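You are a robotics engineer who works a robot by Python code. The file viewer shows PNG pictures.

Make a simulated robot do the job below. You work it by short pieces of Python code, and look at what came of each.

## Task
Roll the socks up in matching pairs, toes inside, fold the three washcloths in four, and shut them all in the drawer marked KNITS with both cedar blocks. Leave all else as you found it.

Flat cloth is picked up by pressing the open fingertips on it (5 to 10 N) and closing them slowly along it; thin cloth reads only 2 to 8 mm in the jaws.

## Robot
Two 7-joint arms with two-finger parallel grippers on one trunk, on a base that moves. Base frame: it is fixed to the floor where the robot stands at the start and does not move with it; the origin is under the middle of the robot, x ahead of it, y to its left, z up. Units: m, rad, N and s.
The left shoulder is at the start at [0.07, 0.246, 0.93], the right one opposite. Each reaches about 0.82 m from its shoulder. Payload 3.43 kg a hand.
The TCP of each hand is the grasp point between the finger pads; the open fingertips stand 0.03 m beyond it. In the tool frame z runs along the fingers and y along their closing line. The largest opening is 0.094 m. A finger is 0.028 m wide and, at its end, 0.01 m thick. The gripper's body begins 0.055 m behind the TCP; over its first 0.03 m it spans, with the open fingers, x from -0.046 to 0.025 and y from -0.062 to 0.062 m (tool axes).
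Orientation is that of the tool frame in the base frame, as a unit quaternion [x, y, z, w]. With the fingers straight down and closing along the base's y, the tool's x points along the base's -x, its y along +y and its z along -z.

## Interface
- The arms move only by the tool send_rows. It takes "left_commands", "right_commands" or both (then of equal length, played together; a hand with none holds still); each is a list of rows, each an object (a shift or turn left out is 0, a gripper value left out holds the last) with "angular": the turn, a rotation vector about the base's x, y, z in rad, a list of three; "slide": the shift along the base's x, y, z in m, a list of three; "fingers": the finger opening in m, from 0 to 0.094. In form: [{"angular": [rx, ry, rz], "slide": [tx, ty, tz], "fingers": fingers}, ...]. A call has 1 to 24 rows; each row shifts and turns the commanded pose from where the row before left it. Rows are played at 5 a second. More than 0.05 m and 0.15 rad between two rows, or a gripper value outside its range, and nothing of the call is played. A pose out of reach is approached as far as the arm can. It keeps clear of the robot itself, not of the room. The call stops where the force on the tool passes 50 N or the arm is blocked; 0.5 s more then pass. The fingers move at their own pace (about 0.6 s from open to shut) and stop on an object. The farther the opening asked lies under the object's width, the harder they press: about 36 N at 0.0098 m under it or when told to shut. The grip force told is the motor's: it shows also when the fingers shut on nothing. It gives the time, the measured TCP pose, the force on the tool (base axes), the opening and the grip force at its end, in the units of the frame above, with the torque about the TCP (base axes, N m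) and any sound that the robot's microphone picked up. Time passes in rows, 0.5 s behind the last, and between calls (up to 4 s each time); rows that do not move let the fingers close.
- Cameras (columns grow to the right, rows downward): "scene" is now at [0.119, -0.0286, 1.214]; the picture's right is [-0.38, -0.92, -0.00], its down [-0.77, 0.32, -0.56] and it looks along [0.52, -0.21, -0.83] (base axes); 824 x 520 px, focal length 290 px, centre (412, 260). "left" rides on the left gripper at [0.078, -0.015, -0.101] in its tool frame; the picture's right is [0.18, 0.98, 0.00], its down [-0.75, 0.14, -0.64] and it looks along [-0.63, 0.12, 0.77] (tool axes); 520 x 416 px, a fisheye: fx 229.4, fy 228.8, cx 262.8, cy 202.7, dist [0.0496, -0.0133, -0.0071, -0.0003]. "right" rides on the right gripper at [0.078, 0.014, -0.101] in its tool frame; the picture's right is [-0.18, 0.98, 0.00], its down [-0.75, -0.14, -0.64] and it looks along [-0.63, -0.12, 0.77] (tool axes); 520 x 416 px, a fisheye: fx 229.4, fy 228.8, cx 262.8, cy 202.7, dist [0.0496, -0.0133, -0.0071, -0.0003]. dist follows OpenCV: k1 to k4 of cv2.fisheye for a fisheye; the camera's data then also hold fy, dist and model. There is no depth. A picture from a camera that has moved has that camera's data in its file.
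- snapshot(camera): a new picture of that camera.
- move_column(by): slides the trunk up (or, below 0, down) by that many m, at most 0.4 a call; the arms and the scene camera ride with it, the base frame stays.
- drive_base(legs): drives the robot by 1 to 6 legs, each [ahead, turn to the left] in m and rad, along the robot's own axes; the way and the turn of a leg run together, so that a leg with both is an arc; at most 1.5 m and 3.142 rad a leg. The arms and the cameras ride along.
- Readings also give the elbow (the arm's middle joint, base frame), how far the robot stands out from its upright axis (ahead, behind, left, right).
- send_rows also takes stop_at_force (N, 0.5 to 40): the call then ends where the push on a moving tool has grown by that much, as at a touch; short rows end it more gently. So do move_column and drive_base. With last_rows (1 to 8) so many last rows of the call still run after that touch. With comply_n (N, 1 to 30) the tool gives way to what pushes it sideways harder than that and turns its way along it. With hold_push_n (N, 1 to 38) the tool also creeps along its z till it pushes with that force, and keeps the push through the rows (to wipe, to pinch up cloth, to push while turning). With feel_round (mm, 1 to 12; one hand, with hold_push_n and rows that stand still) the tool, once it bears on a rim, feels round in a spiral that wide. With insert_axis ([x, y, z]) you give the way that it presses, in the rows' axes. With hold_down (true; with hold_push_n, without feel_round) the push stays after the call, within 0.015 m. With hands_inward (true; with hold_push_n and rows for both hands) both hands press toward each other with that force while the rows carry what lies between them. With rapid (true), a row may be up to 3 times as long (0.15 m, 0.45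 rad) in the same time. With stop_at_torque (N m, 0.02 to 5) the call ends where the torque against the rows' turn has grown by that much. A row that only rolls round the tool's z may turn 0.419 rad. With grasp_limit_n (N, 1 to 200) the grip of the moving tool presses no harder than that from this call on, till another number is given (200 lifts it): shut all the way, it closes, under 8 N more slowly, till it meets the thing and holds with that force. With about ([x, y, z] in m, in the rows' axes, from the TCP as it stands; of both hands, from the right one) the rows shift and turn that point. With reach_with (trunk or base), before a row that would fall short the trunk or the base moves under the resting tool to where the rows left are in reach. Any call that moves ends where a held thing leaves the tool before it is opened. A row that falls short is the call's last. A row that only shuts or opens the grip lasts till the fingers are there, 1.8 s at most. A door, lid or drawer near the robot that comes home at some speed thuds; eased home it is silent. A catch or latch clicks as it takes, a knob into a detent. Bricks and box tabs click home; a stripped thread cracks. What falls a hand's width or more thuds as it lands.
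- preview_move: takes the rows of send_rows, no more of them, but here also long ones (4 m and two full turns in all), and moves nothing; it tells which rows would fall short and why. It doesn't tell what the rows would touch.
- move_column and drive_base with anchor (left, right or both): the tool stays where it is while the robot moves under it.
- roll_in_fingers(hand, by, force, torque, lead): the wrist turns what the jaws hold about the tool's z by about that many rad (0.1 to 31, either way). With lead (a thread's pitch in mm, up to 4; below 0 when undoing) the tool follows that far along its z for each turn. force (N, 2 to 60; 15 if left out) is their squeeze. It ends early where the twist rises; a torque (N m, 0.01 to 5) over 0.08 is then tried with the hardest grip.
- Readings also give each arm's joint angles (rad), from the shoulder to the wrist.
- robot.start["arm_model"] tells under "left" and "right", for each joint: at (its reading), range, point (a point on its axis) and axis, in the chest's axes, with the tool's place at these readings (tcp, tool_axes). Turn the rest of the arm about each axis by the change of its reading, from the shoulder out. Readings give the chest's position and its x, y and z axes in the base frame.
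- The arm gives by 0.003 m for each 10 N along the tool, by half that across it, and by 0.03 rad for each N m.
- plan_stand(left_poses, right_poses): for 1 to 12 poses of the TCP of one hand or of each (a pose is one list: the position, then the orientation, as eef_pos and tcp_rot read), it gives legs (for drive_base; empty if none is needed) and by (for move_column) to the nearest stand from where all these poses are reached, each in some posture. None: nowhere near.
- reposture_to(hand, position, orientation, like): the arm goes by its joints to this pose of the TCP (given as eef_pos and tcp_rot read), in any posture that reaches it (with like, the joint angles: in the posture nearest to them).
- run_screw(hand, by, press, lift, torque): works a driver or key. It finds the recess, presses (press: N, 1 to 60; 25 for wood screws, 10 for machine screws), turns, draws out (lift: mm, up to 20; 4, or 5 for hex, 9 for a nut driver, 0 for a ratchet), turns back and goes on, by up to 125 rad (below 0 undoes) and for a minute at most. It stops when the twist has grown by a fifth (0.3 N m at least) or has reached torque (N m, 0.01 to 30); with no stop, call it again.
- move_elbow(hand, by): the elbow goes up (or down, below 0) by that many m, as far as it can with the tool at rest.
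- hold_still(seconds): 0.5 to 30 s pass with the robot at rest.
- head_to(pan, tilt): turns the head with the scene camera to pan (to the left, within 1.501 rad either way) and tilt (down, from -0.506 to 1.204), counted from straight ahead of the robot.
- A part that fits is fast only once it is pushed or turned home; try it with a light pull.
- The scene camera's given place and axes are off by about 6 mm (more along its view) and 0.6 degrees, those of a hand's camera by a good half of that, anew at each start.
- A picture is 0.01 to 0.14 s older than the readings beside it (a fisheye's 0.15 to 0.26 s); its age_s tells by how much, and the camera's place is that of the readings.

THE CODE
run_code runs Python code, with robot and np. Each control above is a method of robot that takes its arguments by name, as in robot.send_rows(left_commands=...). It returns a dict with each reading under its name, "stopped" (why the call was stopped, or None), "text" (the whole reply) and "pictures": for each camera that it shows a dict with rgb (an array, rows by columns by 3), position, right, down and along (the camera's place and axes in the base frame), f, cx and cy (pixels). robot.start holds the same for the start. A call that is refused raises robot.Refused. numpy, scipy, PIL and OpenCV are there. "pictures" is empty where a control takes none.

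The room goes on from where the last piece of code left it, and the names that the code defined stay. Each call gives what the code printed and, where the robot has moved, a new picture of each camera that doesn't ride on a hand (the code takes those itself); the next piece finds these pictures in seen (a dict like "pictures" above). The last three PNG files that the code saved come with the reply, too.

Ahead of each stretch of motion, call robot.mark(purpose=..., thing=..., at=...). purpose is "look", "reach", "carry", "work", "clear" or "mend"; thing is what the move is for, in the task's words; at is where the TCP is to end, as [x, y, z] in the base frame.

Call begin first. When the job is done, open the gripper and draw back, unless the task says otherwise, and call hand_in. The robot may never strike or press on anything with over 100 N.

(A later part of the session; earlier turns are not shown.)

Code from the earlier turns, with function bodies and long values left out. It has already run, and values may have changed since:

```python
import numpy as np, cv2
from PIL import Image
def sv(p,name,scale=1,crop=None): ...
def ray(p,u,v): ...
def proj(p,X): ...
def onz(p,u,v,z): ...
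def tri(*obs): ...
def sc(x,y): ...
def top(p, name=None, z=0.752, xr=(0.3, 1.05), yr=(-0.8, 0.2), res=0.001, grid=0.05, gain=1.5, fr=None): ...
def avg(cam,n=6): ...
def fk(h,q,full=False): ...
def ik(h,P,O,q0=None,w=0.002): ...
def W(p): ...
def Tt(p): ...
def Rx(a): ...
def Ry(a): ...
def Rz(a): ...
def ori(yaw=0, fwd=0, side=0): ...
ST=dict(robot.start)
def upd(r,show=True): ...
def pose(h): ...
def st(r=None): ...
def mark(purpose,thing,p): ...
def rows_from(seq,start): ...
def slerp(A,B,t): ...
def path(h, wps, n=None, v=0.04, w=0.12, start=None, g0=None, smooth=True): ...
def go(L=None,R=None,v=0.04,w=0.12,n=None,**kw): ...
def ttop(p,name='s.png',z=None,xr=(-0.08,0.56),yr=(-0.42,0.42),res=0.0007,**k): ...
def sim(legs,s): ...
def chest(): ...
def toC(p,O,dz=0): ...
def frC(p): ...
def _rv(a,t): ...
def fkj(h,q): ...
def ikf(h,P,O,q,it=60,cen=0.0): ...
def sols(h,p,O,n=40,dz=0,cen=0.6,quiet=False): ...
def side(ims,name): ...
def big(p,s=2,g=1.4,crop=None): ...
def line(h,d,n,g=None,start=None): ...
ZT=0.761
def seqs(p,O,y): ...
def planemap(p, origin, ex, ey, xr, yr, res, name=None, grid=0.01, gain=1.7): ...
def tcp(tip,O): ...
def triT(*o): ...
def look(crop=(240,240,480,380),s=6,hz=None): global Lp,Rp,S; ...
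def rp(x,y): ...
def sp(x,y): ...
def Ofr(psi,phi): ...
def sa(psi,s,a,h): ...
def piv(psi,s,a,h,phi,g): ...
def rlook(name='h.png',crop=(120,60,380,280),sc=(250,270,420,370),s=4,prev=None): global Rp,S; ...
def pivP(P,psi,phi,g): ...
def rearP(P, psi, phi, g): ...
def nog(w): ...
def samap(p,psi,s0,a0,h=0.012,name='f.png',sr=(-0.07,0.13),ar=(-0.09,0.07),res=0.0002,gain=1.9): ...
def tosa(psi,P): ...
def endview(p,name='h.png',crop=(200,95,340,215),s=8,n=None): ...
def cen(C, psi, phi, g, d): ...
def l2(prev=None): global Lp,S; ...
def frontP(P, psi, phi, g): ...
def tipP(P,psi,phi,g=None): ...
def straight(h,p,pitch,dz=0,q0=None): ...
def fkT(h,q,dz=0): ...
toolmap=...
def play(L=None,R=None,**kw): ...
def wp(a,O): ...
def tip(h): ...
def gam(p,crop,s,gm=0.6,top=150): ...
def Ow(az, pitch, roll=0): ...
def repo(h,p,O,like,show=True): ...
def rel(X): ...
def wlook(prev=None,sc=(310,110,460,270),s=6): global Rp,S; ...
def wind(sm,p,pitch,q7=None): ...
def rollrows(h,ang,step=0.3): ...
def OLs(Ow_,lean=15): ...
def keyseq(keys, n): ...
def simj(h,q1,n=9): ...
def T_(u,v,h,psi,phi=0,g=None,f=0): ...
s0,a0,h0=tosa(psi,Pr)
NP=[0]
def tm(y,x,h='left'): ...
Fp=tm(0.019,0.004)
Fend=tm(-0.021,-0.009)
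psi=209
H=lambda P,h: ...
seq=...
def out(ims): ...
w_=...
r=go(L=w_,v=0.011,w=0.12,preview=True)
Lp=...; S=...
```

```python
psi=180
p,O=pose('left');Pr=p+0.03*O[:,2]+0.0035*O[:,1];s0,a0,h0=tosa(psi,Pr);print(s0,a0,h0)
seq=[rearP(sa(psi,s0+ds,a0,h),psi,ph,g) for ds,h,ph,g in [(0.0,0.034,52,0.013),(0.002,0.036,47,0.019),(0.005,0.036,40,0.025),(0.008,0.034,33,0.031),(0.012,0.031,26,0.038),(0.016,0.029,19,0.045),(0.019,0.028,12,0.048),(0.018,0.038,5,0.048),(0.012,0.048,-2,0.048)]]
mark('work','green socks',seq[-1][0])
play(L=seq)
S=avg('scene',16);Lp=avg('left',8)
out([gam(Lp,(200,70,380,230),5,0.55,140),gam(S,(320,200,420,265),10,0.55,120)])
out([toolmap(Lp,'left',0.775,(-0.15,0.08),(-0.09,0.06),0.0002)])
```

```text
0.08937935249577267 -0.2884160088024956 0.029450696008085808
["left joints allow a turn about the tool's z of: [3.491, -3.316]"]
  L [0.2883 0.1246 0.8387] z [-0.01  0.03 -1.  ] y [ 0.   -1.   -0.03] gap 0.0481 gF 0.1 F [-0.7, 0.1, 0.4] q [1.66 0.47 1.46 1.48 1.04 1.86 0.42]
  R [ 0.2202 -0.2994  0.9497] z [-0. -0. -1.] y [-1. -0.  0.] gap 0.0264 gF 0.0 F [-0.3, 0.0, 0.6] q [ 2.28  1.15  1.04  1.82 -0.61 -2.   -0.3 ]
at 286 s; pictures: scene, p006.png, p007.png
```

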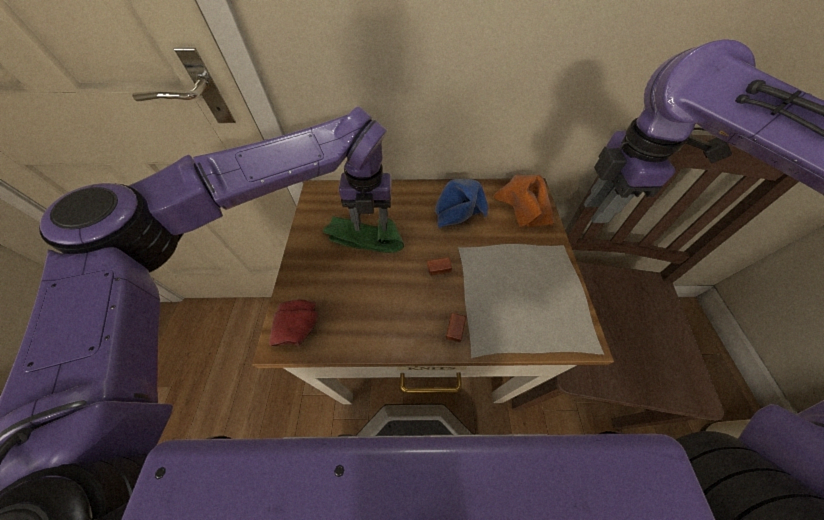

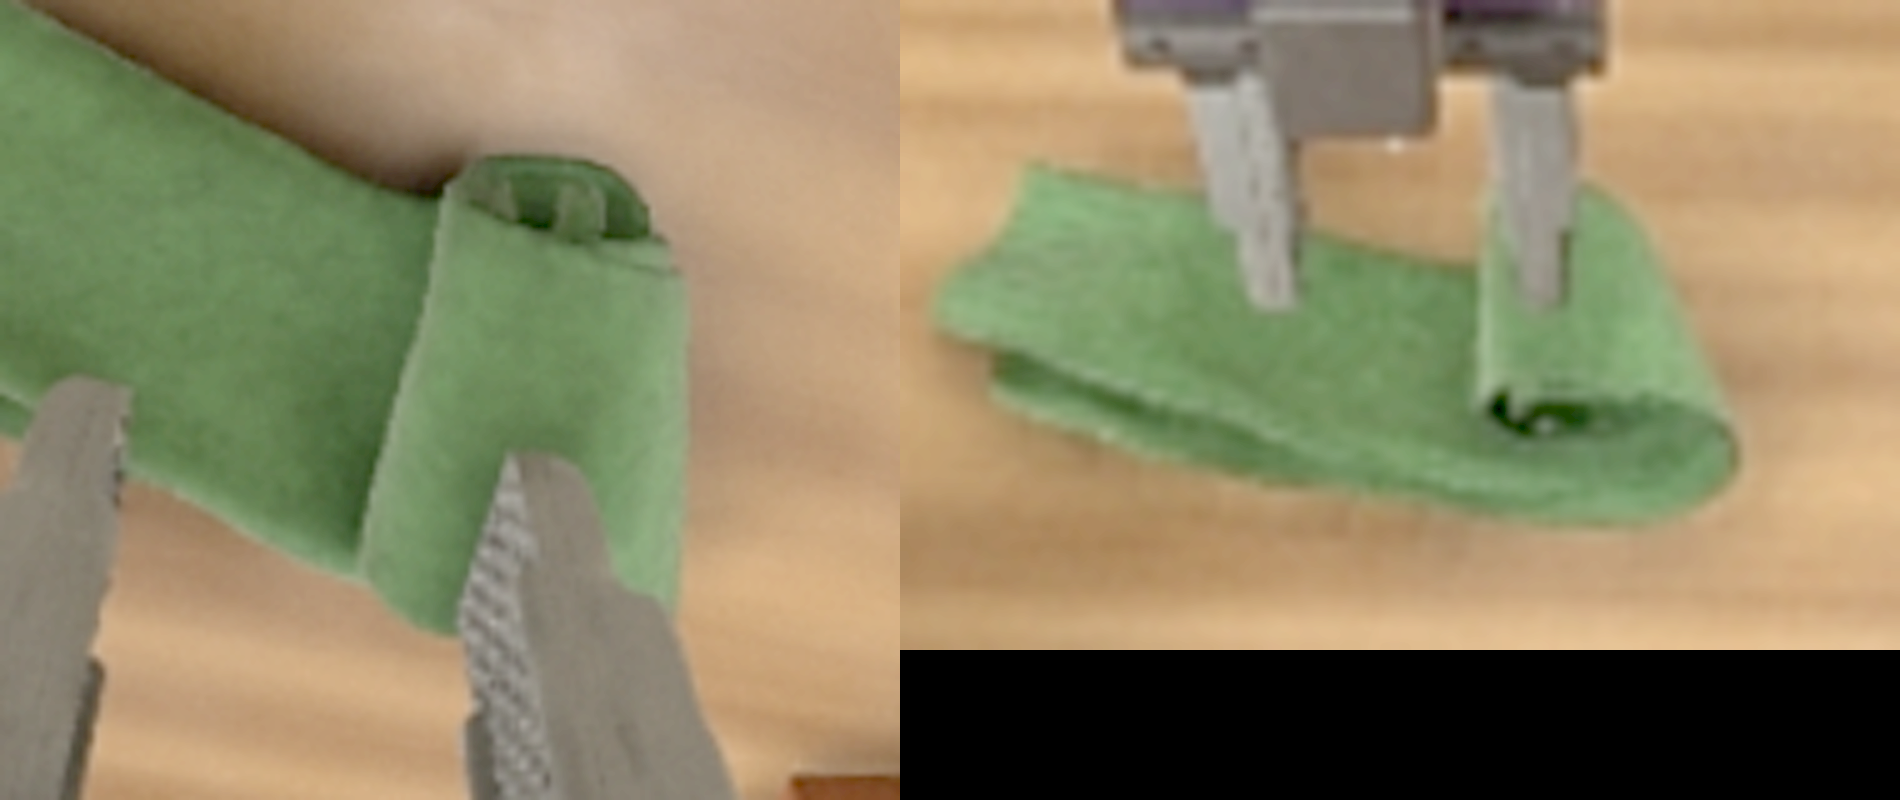

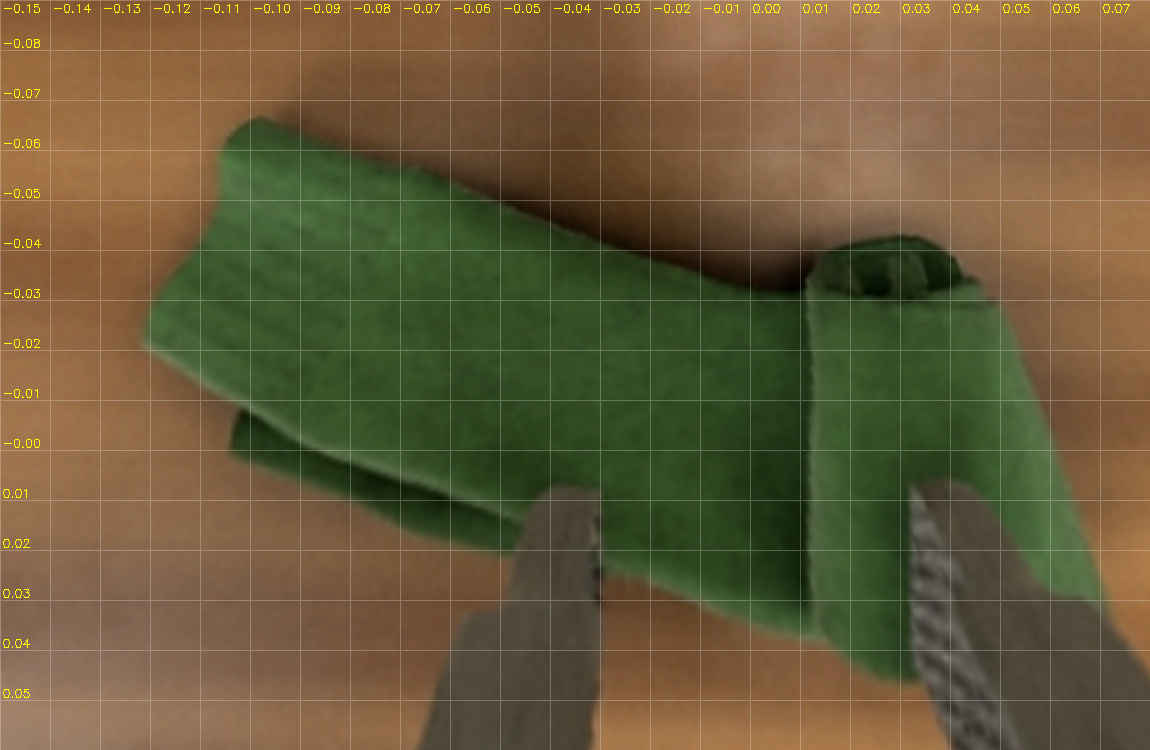

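```python
Fp=tm(0.034,0.002); Fend=tm(-0.022,-0.002); Fc=tm(0.038,0.001); print(Fp,Fend)
psi=197
w_=[frontP(H(Fp,0.05)+[0,0.006,0],psi,-10,0.046),frontP(H(Fp,0.035),psi,-14,0.046),frontP(H(Fp,0.0165),psi,-15.5,0.046)]
seq=[frontP(H(Fp,0.016),psi,ph,g) for ph,g in [(-18,0.039),(-21,0.032),(-24,0.025),(-25,0.018),(-25,0.012),(-25,0.005)]]
r=play(L=w_+seq,preview=True)
assert 'every row' in r['text']
mark('reach','green socks',w_[-1][0])
go(L=w_,v=0.015,show=False)
Lp=avg('left',3);e0=gam(Lp,(190,80,350,230),4,0.55,140)
mark('work','green socks',tcp(H(Fend,0.03),Ofr(160,55)))
play(L=seq)
Lp=avg('left',3);e1=gam(Lp,(190,80,350,230),4,0.55,140)
assert 0.006<ST['left_finger_gap']<0.016
w_=[tipP(H(Fc+(Fend-Fc)*t,h),ps_,ph) for t,h,ps_,ph in [(0.1,0.027,195,-10),(0.4,0.042,185,14),(0.75,0.041,171,37),(1,0.030,161,55)]]
r=go(L=w_,v=0.012,w=0.12,preview=True)
if 'every row' in r['text']:
    go(L=w_,v=0.012,w=0.12)
    S=avg('scene',10);Lp=avg('left',5)
    out([e0,e1,gam(Lp,(170,70,350,230),4,0.55,140)]); out([gam(S,(315,195,410,265),11,0.55,120)])
```

```text
[0.28616502 0.09168174 0.761     ] [0.29011809 0.14768507 0.761     ]
every row is in reach
["left joints allow a turn about the tool's z of: [3.491, -2.967]"]
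  L [0.2903 0.0777 0.8027] z [-0.13  0.4  -0.91] y [ 0.26 -0.87 -0.42] gap 0.0099 gF 18.7 F [-1.6, -1.7, 1.1] q [ 1.68 -0.    1.2   1.01  0.98  2.16  0.5 ]
  R [ 0.2201 -0.3     0.9495] z [-0. -0. -1.] y [-1. -0.  0.] gap 0.0264 gF 0.1 F [-0.6, 0.5, -0.2] q [ 2.28  1.15  1.04  1.82 -0.61 -2.   -0.3 ]
every row is in reach
["left joints allow a turn about the tool's z of: [2.443, -3.491]"]
  L [0.2985 0.1708 0.8085] z [-0.26 -0.78 -0.57] y [-0.19 -0.54  0.82] gap 0.009 gF 15.8 F [0.1, 0.3, -0.6] q [ 1.18  0.7   1.87  1.22  1.73  1.7  -0.48]
  R [ 0.2202 -0.2999  0.9496] z [-0. -0. -1.] y [-1. -0.  0.] gap 0.0264 gF 0.0 F [-0.4, 0.3, -0.3] q [ 2.28  1.15  1.04  1.82 -0.61 -2.   -0.3 ]
at 293 s; pictures: scene, p008.png, p009.png
```

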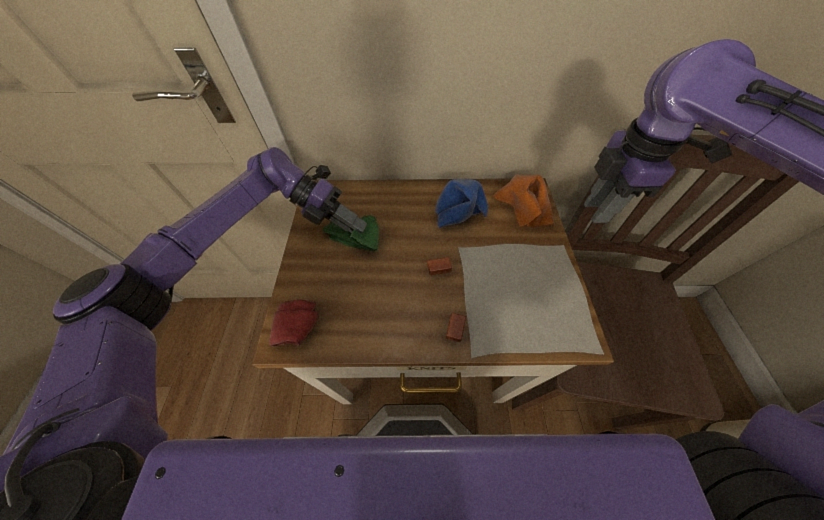

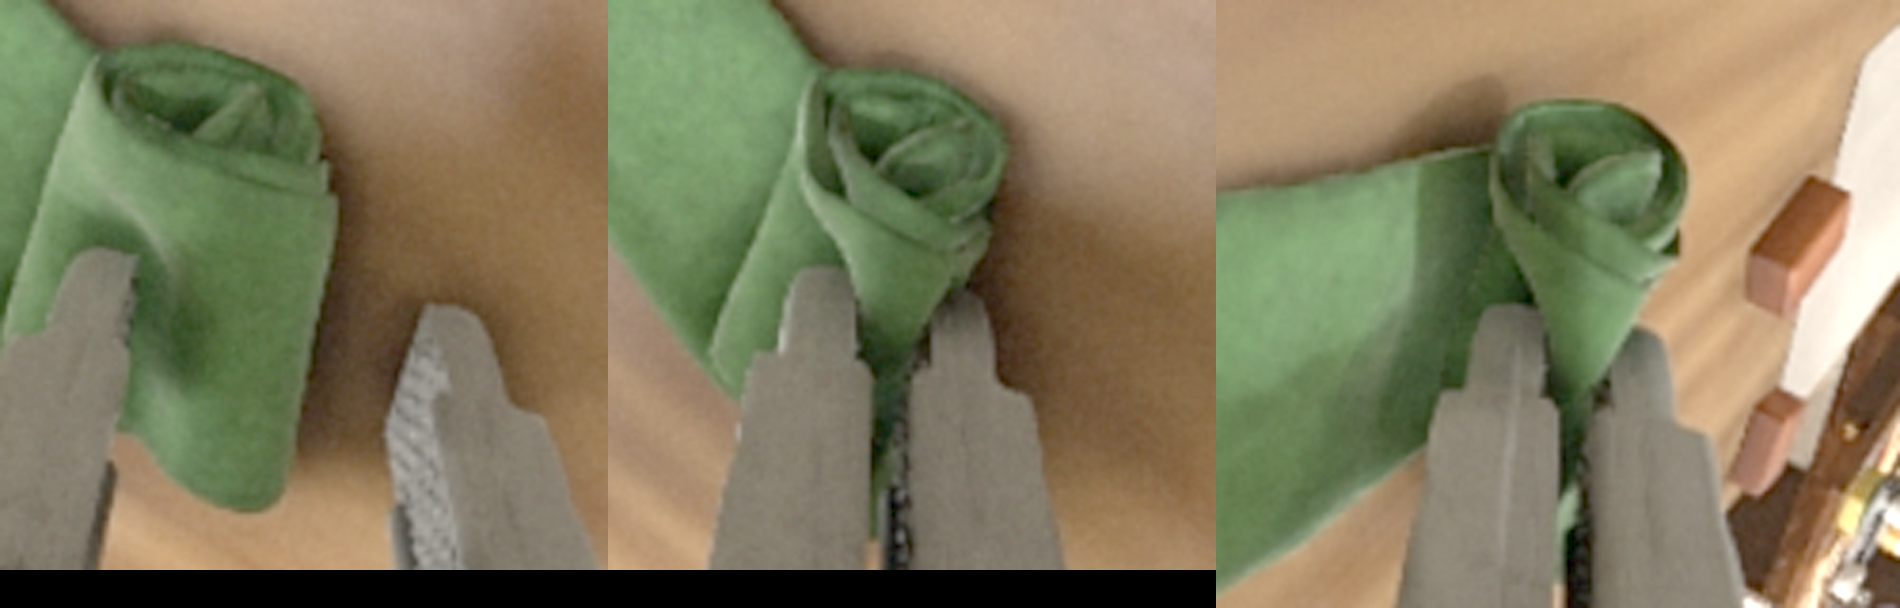

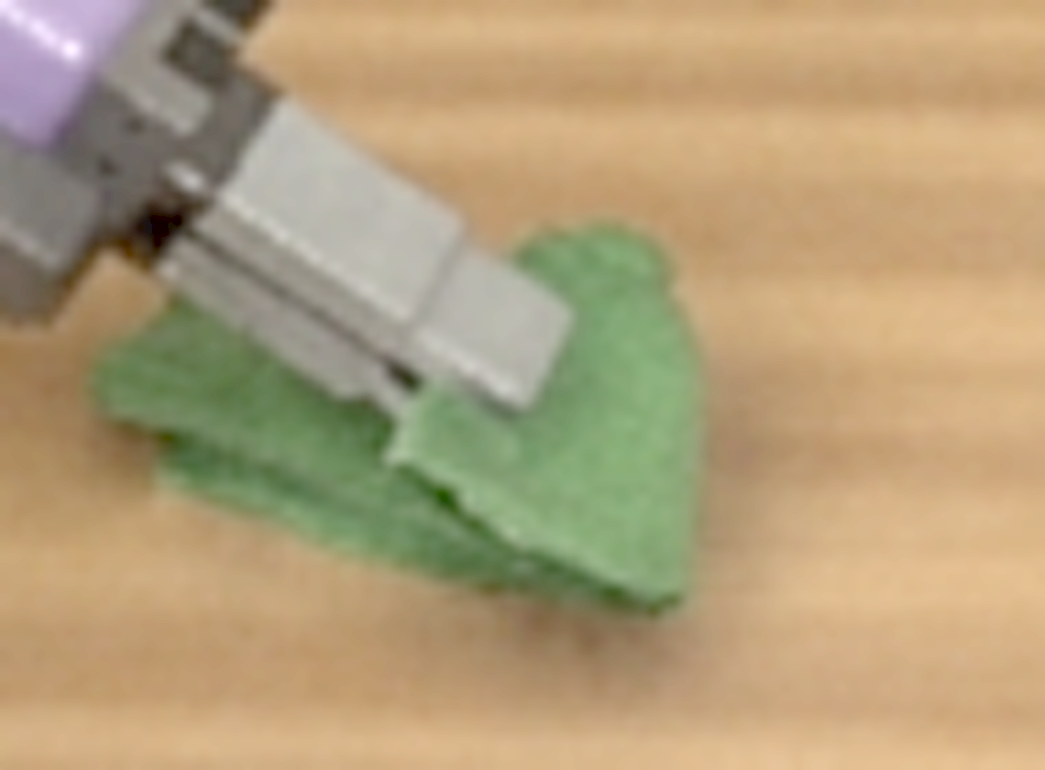

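```python
psi=161
p,O=pose('left');Pr=p+0.03*O[:,2]+0.0045*O[:,1];s0,a0,h0=tosa(psi,Pr);print(s0,a0,h0)
seq=[rearP(sa(psi,s0+ds,a0,h),psi,ph,g) for ds,h,ph,g in [(0.0,0.038,52,0.016),(0.002,0.040,47,0.022),(0.005,0.040,40,0.029),(0.009,0.038,33,0.036),(0.014,0.035,26,0.044),(0.019,0.033,19,0.05),(0.024,0.031,12,0.052),(0.023,0.042,5,0.052),(0.016,0.054,-2,0.052)]]
mark('work','green socks',seq[-1][0])
play(L=seq)
S=avg('scene',16);Lp=avg('left',8)
out([gam(Lp,(200,70,380,230),5,0.55,140),gam(S,(315,200,400,265),11,0.55,120)])
out([toolmap(Lp,'left',0.775,(-0.10,0.10),(-0.07,0.06),0.0002)])
```

```text
0.23148223300289247 -0.2267485388422808 0.03399029029229017
["left joints allow a turn about the tool's z of: [2.967, -3.84]"]
  L [0.3027 0.1838 0.8455] z [ 0.01  0.04 -1.  ] y [-0.32 -0.95 -0.04] gap 0.0531 gF 0.0 F [-0.5, -0.4, 0.5] q [ 1.65  0.6   1.48  1.51  1.    1.89 -0.03]
  R [ 0.2201 -0.3     0.9495] z [-0. -0. -1.] y [-1. -0.  0.] gap 0.0264 gF 0.0 F [-0.1, 0.6, -0.2] q [ 2.29  1.15  1.04  1.82 -0.61 -2.   -0.3 ]
at 296 s; pictures: scene, p010.png, p011.png
```

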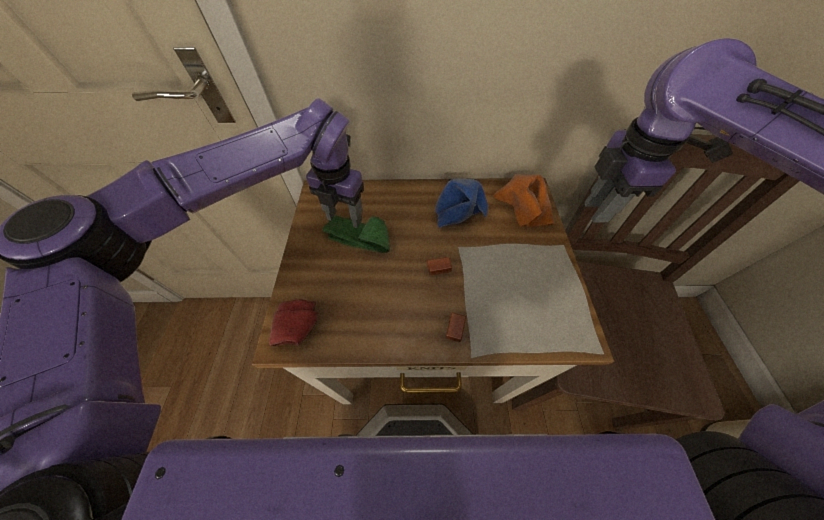

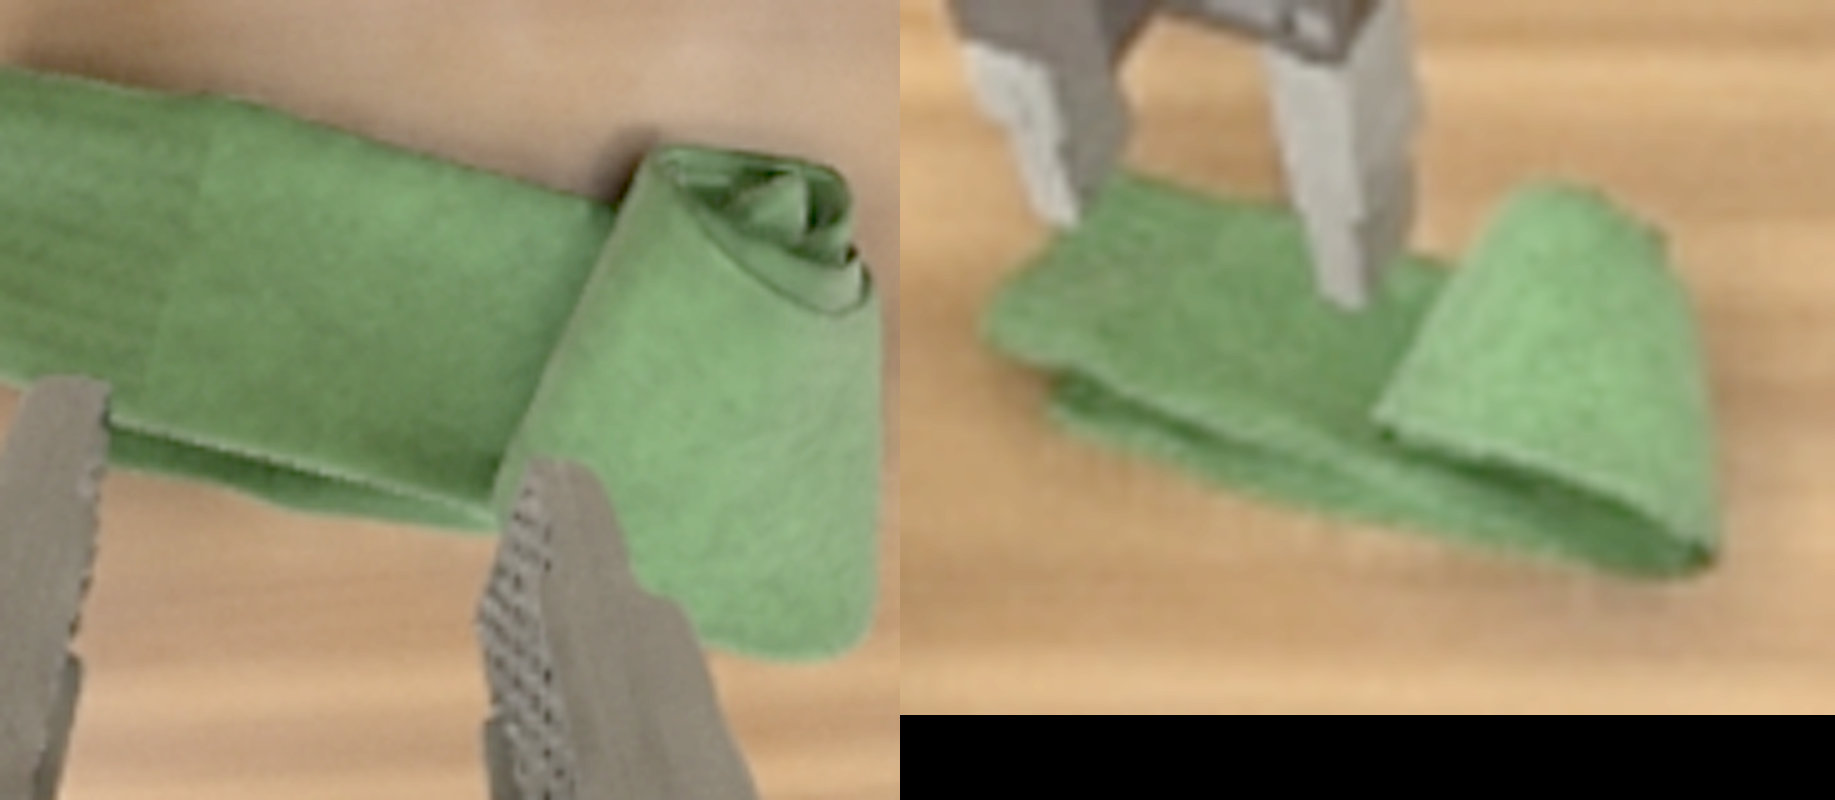

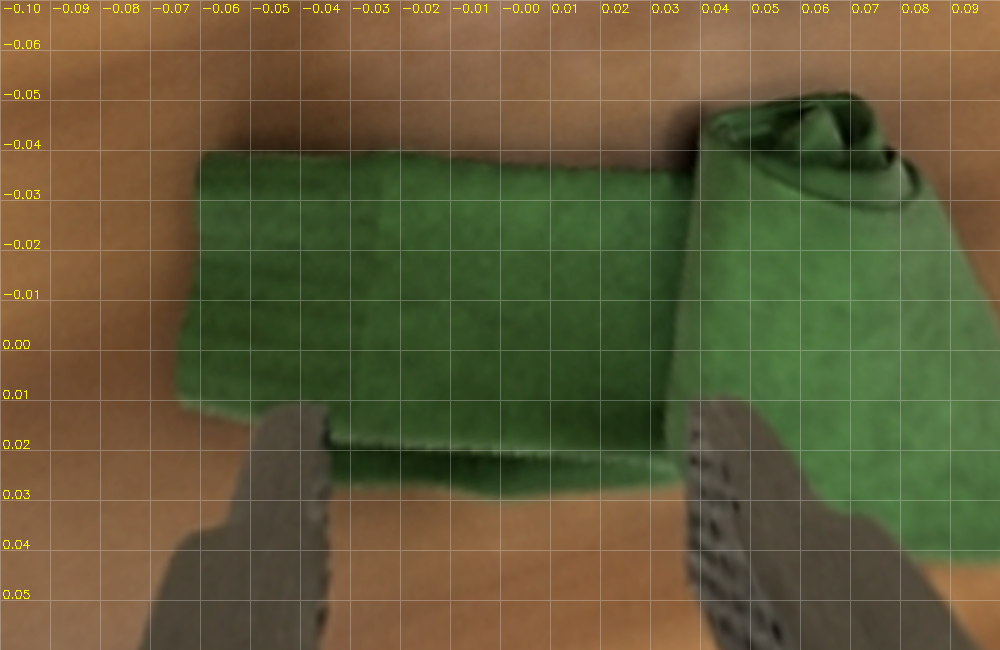

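```python
Fp=tm(0.063,-0.005); Fend=tm(0.0,-0.009); Fc=tm(0.068,-0.005); print(Fp,Fend)
psi=176
w_=[frontP(H(Fp,0.056)+[0.006,0.016,0],170,-9,0.052),frontP(H(Fp,0.045),psi,-13,0.054),frontP(H(Fp,0.0175),psi,-14.5,0.054)]
seq=[frontP(H(Fp,0.017),psi,ph,g) for ph,g in [(-16.5,0.046),(-19,0.038),(-23,0.031),(-27,0.024),(-30,0.017),(-30,0.011),(-30,0.006)]]
w2=[tipP(H(Fc+(Fend-Fc)*t,h),ps_,ph) for t,h,ps_,ph in [(0.1,0.027,176,-13),(0.4,0.04,172,12),(0.75,0.039,166,37),(1,0.030,162,56)]]
r=play(L=w_+seq+w2,preview=True)
assert 'every row' in r['text']
mark('reach','green socks',w_[-1][0])
go(L=w_,v=0.016,show=False)
Lp=avg('left',3);e0=gam(Lp,(190,80,350,230),4,0.55,140)
mark('work','green socks',w2[-1][0])
play(L=seq)
Lp=avg('left',3);e1=gam(Lp,(190,80,350,230),4,0.55,140)
assert 0.006<ST['left_finger_gap']<0.018
go(L=w2,v=0.012,w=0.12)
S=avg('scene',10);Lp=avg('left',5)
out([e0,e1,gam(Lp,(170,70,350,230),4,0.55,140)]); out([gam(S,(305,195,400,265),11,0.55,120)])
```

```text
[0.28737803 0.12373753 0.761     ] [0.31154522 0.18205516 0.761     ]
every row is in reach
["left joints allow a turn about the tool's z of: [3.316, -3.316]"]
  L [0.2857 0.1059 0.802 ] z [ 0.04  0.5  -0.87] y [-0.06 -0.86 -0.5 ] gap 0.0101 gF 16.7 F [-2.2, -1.7, 2.2] q [1.71 0.1  1.19 1.25 0.82 2.14 0.3 ]
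  R [ 0.22   -0.3     0.9496] z [-0. -0. -1.] y [-1. -0.  0.] gap 0.0264 gF 0.0 F [0.0, 1.0, -0.7] q [ 2.29  1.15  1.04  1.82 -0.61 -2.   -0.3 ]
["left joints allow a turn about the tool's z of: [2.269, -3.665]"]
  L [0.3192 0.206  0.8076] z [-0.26 -0.79 -0.56] y [-0.17 -0.53  0.83] gap 0.0093 gF 14.3 F [0.0, 0.1, -0.3] q [ 1.2   0.68  1.89  1.05  1.7   1.82 -0.62]
  R [ 0.2201 -0.2998  0.9496] z [-0. -0. -1.] y [-1. -0.  0.] gap 0.0264 gF 0.1 F [-0.2, 0.8, -0.3] q [ 2.28  1.15  1.04  1.82 -0.61 -2.   -0.3 ]
at 303 s; pictures: scene, p012.png, p013.png
```

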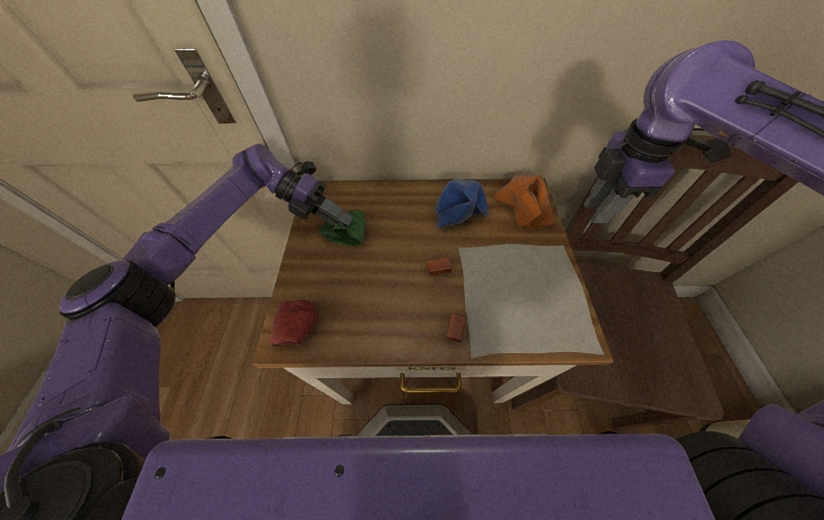

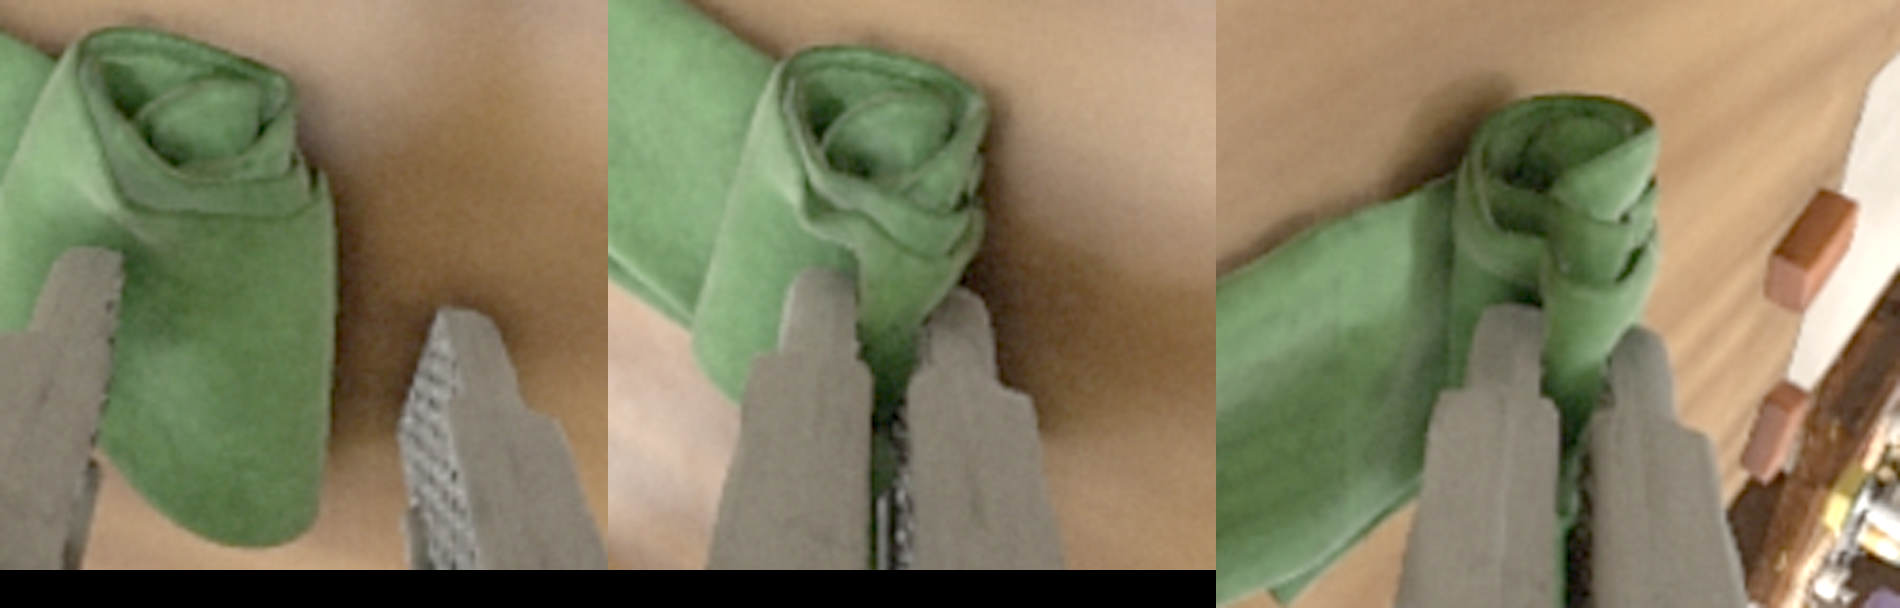

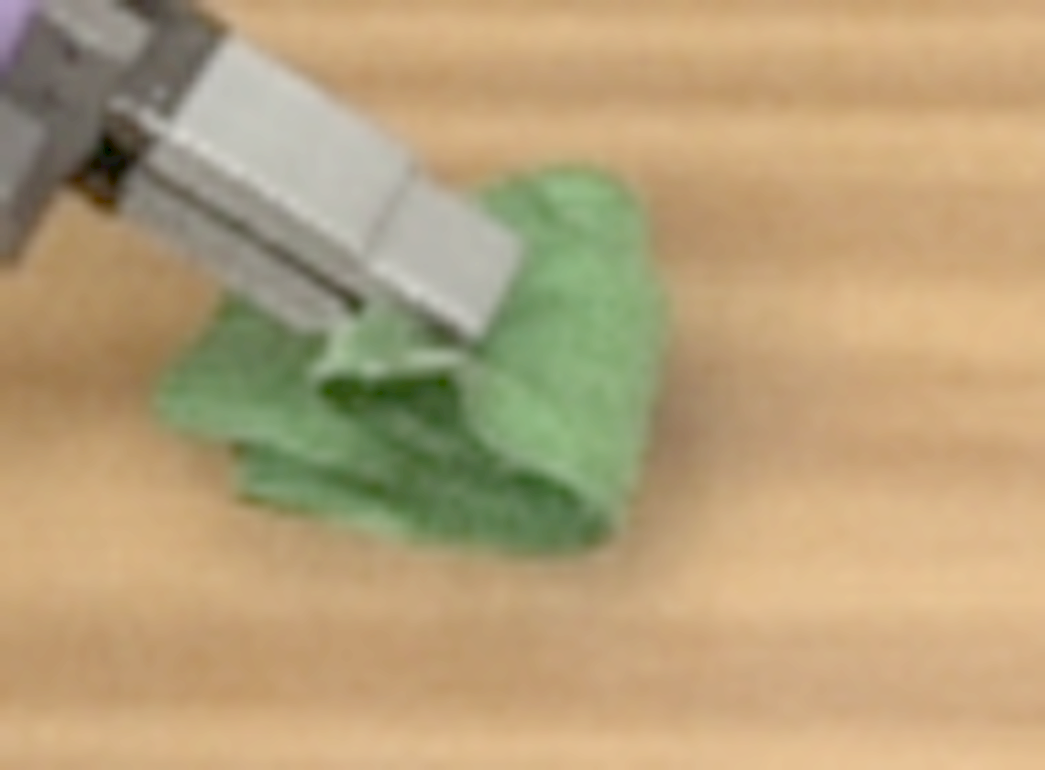

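```python
w2=[tipP([u,v,ZT+h],ps_,ph) for u,v,h,ps_,ph in [(0.29,0.158,0.042,150,56),(0.23,0.135,0.046,128,56),(0.14,0.125,0.046,116,56),(0.075,0.112,0.040,114,56)]]
w3=[tipP([u,v,ZT+h],ps_,ph) for u,v,h,ps_,ph in [(0.080,0.114,0.034,114,56),(0.092,0.120,0.029,114,57)]]
q=np.array(ST['left_joint angles'])
for w_ in w2+w3:
    q,e,ps=ikf('left',*toC(w_[0],w_[1]),q,60,0.2); print(q.round(2),round(e,4),frC(ps[3]).round(2))
r=go(L=w2+w3,v=0.028,preview=True)
if 'every row' in r['text']:
    mark('carry','green socks',w3[-1][0])
    go(L=w2,v=0.028,show=False); go(L=w3,v=0.01)
    S=avg('scene',10);Lp=avg('left',5)
    out([gam(Lp,(170,70,350,230),5,0.55,140),gam(S,(320,270,410,345),11,0.55,120)])
```

```text
[ 1.33  0.59  1.68  0.99  1.75  1.96 -0.81] 0.0 [0.06 0.42 0.97]
[ 1.46  0.51  1.45  1.06  1.72  2.16 -1.12] 0.0 [0.08 0.4  1.  ]
[ 1.49  0.63  1.4   1.46  1.77  2.05 -1.03] 0.0 [0.06 0.43 1.  ]
[ 1.46  0.73  1.42  1.73  1.81  1.88 -0.85] 0.0 [0.05 0.45 1.  ]
[ 1.46  0.72  1.39  1.71  1.82  1.88 -0.87] 0.0 [0.05 0.45 1.  ]
[ 1.47  0.7   1.36  1.64  1.82  1.92 -0.94] 0.0 [0.05 0.44 1.  ]
every row is in reach
["left joints allow a turn about the tool's z of: [1.92, -3.84]"]
  L [0.1153 0.13   0.8066] z [-0.77 -0.34 -0.54] y [-0.5  -0.22  0.84] gap 0.0093 gF 13.7 F [-1.1, -1.0, -0.6] q [ 1.24  0.7   1.66  1.64  1.57  2.09 -0.92]
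  R [ 0.2202 -0.3     0.9496] z [-0. -0. -1.] y [-1. -0.  0.] gap 0.0264 gF 0.0 F [-0.2, 1.1, -0.2] q [ 2.29  1.15  1.04  1.82 -0.61 -2.   -0.3 ]
at 307 s; pictures: scene, p014.png
```

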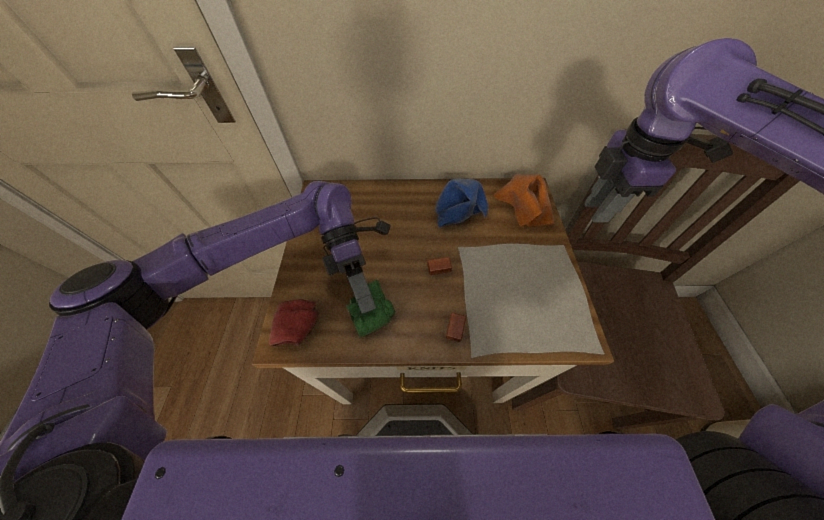

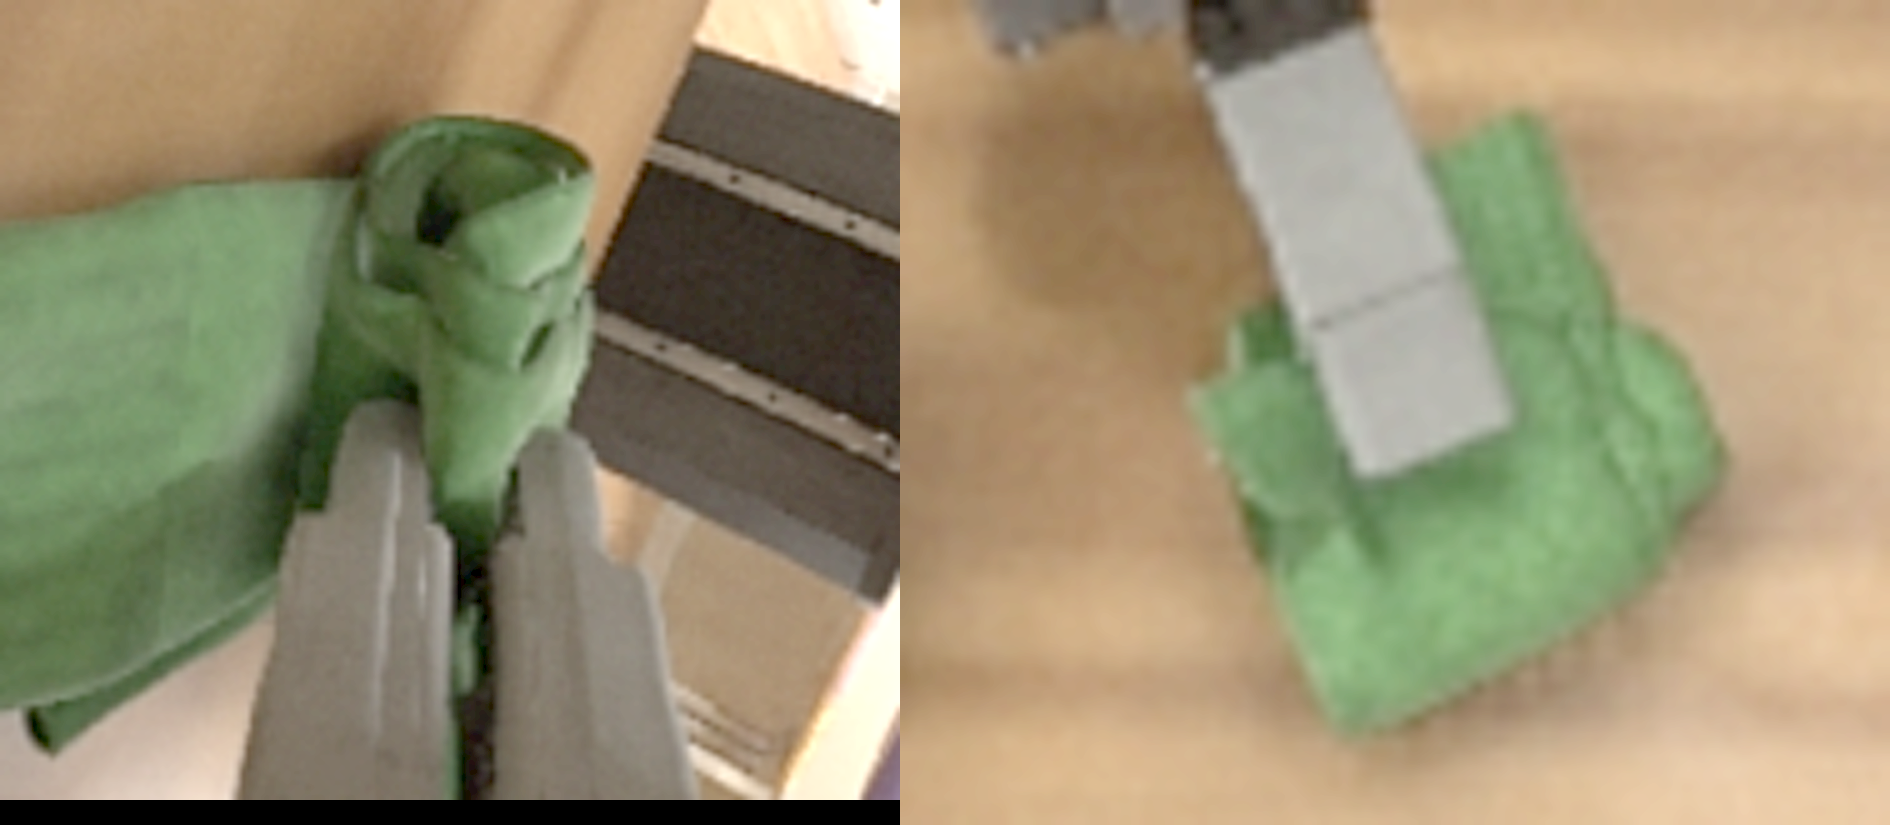

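```python
psi=114
p,O=pose('left');Pr=p+0.03*O[:,2]+0.0046*O[:,1];s0,a0,h0=tosa(psi,Pr);print(s0,a0,h0)
seq=[rearP(sa(psi,s0+ds,a0,h),psi,ph,g) for ds,h,ph,g in [(0.001,0.030,52,0.015),(0.002,0.031,45,0.021),(0.003,0.031,38,0.027),(0.005,0.030,31,0.033),(0.008,0.029,24,0.041),(0.012,0.027,17,0.05),(0.016,0.025,11,0.056)]]
mark('clear','green socks',seq[-1][0]+[0,0,0.03])
play(L=seq,show=False)
Lp=avg('left',3);e0=gam(Lp,(200,70,380,230),4,0.55,140)
seq=[rearP(sa(psi,s0+ds,a0,h),psi,ph,g) for ds,h,ph,g in [(0.016,0.031,7,0.056),(0.015,0.042,3,0.056),(0.008,0.056,-2,0.056)]]
play(L=seq)
S=avg('scene',16);Lp=avg('left',8)
out([e0,gam(Lp,(200,70,380,230),4,0.55,140),gam(S,(335,270,410,345),9,0.55,120)])
out([toolmap(Lp,'left',0.775,(-0.10,0.10),(-0.07,0.06),0.0002)])
```

```text
0.13049949031101038 0.07197401471926047 0.033209613258121884
["left joints allow a turn about the tool's z of: [2.793, -4.014]"]
  L [0.1217 0.1332 0.8473] z [ 0.04  0.01 -1.  ] y [-0.91 -0.4  -0.04] gap 0.056 gF 0.0 F [-0.9, 0.0, 0.4] q [ 1.57  0.76  1.6   2.21  0.91  1.96 -0.35]
  R [ 0.2204 -0.2998  0.9495] z [-0. -0. -1.] y [-1. -0.  0.] gap 0.0264 gF 0.0 F [-0.5, 0.5, -0.2] q [ 2.28  1.15  1.04  1.82 -0.61 -2.   -0.3 ]
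at 311 s; pictures: scene, p015.png, p016.png
```

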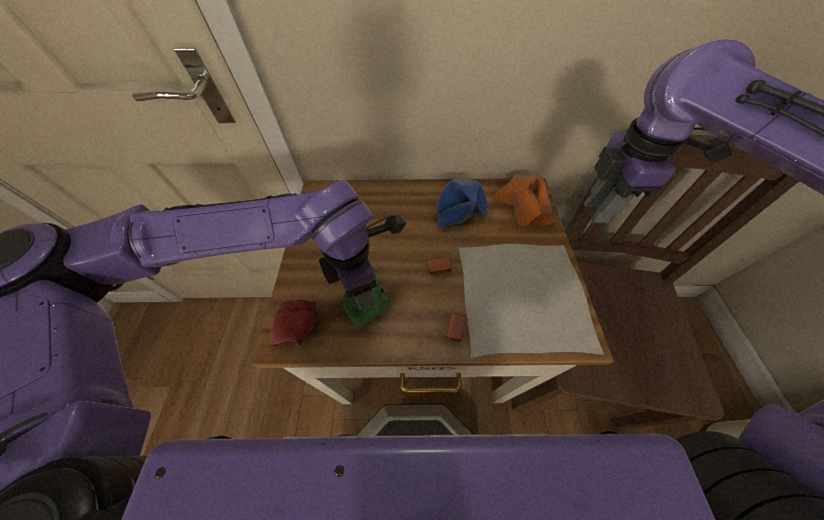

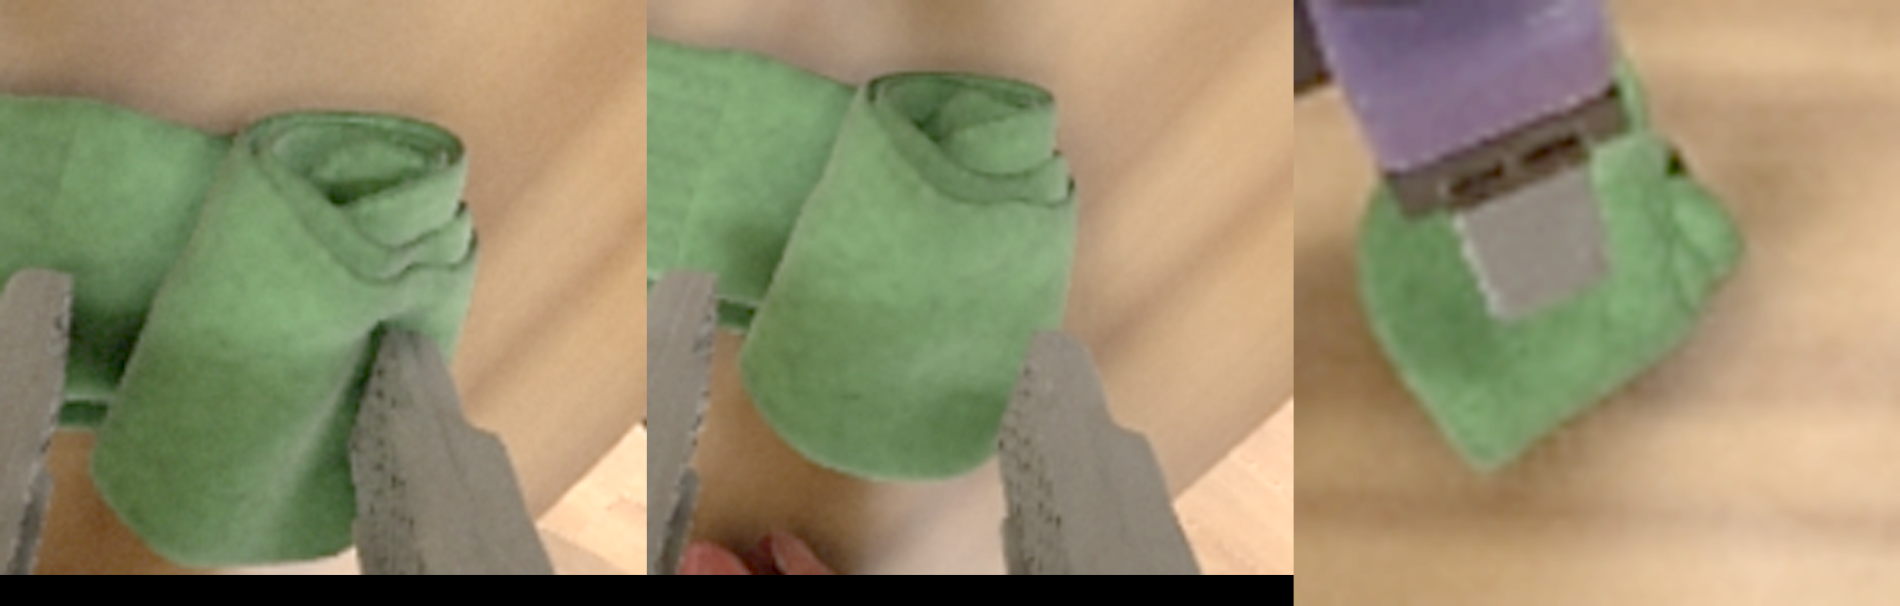

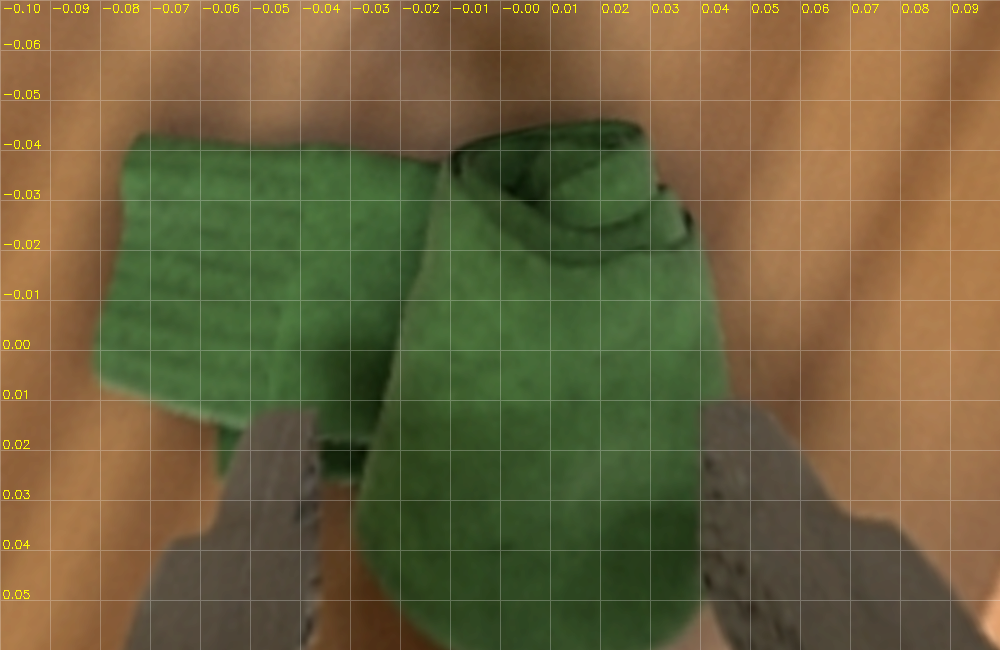

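```python
Fp=tm(0.012,0.0); Fend=tm(-0.053,-0.007); Fc=tm(0.017,0.0); print(Fp,Fend)
psi=122
w_=[frontP(H(Fp,0.058)+[0.012,0.006,0],119,-9,0.054),frontP(H(Fp,0.047),psi,-13,0.054),frontP(H(Fp,0.0185),psi,-15.5,0.054)]
seq=[frontP(H(Fp,0.018),psi,ph,g) for ph,g in [(-17.5,0.046),(-20,0.038),(-24,0.031),(-28,0.024),(-30,0.017),(-30,0.011),(-30,0.007)]]
w2=[tipP(H(Fc+(Fend-Fc)*t,h),ps_,ph) for t,h,ps_,ph in [(0.1,0.028,122,-13),(0.4,0.041,119,12),(0.75,0.040,114,37),(1,0.031,110,57)]]
r=play(L=w_+seq+w2,preview=True)
assert 'every row' in r['text']
mark('reach','green socks',w_[-1][0])
go(L=w_,v=0.016,show=False)
mark('work','green socks',w2[-1][0])
play(L=seq)
Lp=avg('left',3);e1=gam(Lp,(190,80,350,230),4,0.55,140)
assert 0.006<ST['left_finger_gap']<0.018
go(L=w2,v=0.012,w=0.12)
S=avg('scene',10);Lp=avg('left',5)
out([e1,gam(Lp,(170,70,350,230),4,0.55,140),gam(S,(325,255,400,330),8,0.55,120)])
```

```text
[0.11183731 0.12864964 0.761     ] [0.17413044 0.14848813 0.761     ]
every row is in reach
["left joints allow a turn about the tool's z of: [3.665, -3.665]"]
  L [0.0963 0.1191 0.8032] z [ 0.43  0.27 -0.86] y [-0.73 -0.46 -0.5 ] gap 0.0113 gF 13.9 F [-1.7, -1.0, 2.5] q [1.7  0.47 1.27 2.35 0.4  2.15 0.14]
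  R [ 0.22   -0.2998  0.9497] z [-0. -0. -1.] y [-1. -0.  0.] gap 0.0264 gF 0.1 F [-0.6, 0.4, -0.1] q [ 2.29  1.15  1.04  1.82 -0.61 -2.   -0.3 ]
["left joints allow a turn about the tool's z of: [1.571, -4.538]"]
  L [0.1981 0.1574 0.8083] z [-0.79 -0.29 -0.54] y [-0.51 -0.18  0.84] gap 0.011 gF 11.9 F [-1.4, -0.3, -0.5] q [ 1.43  0.51  1.45  1.19  1.48  2.39 -1.4 ]
  R [ 0.2201 -0.2998  0.9496] z [-0. -0. -1.] y [-1. -0.  0.] gap 0.0264 gF 0.1 F [-0.9, 0.5, -0.1] q [ 2.29  1.15  1.04  1.82 -0.61 -2.   -0.3 ]
at 318 s; pictures: scene, p017.png
```

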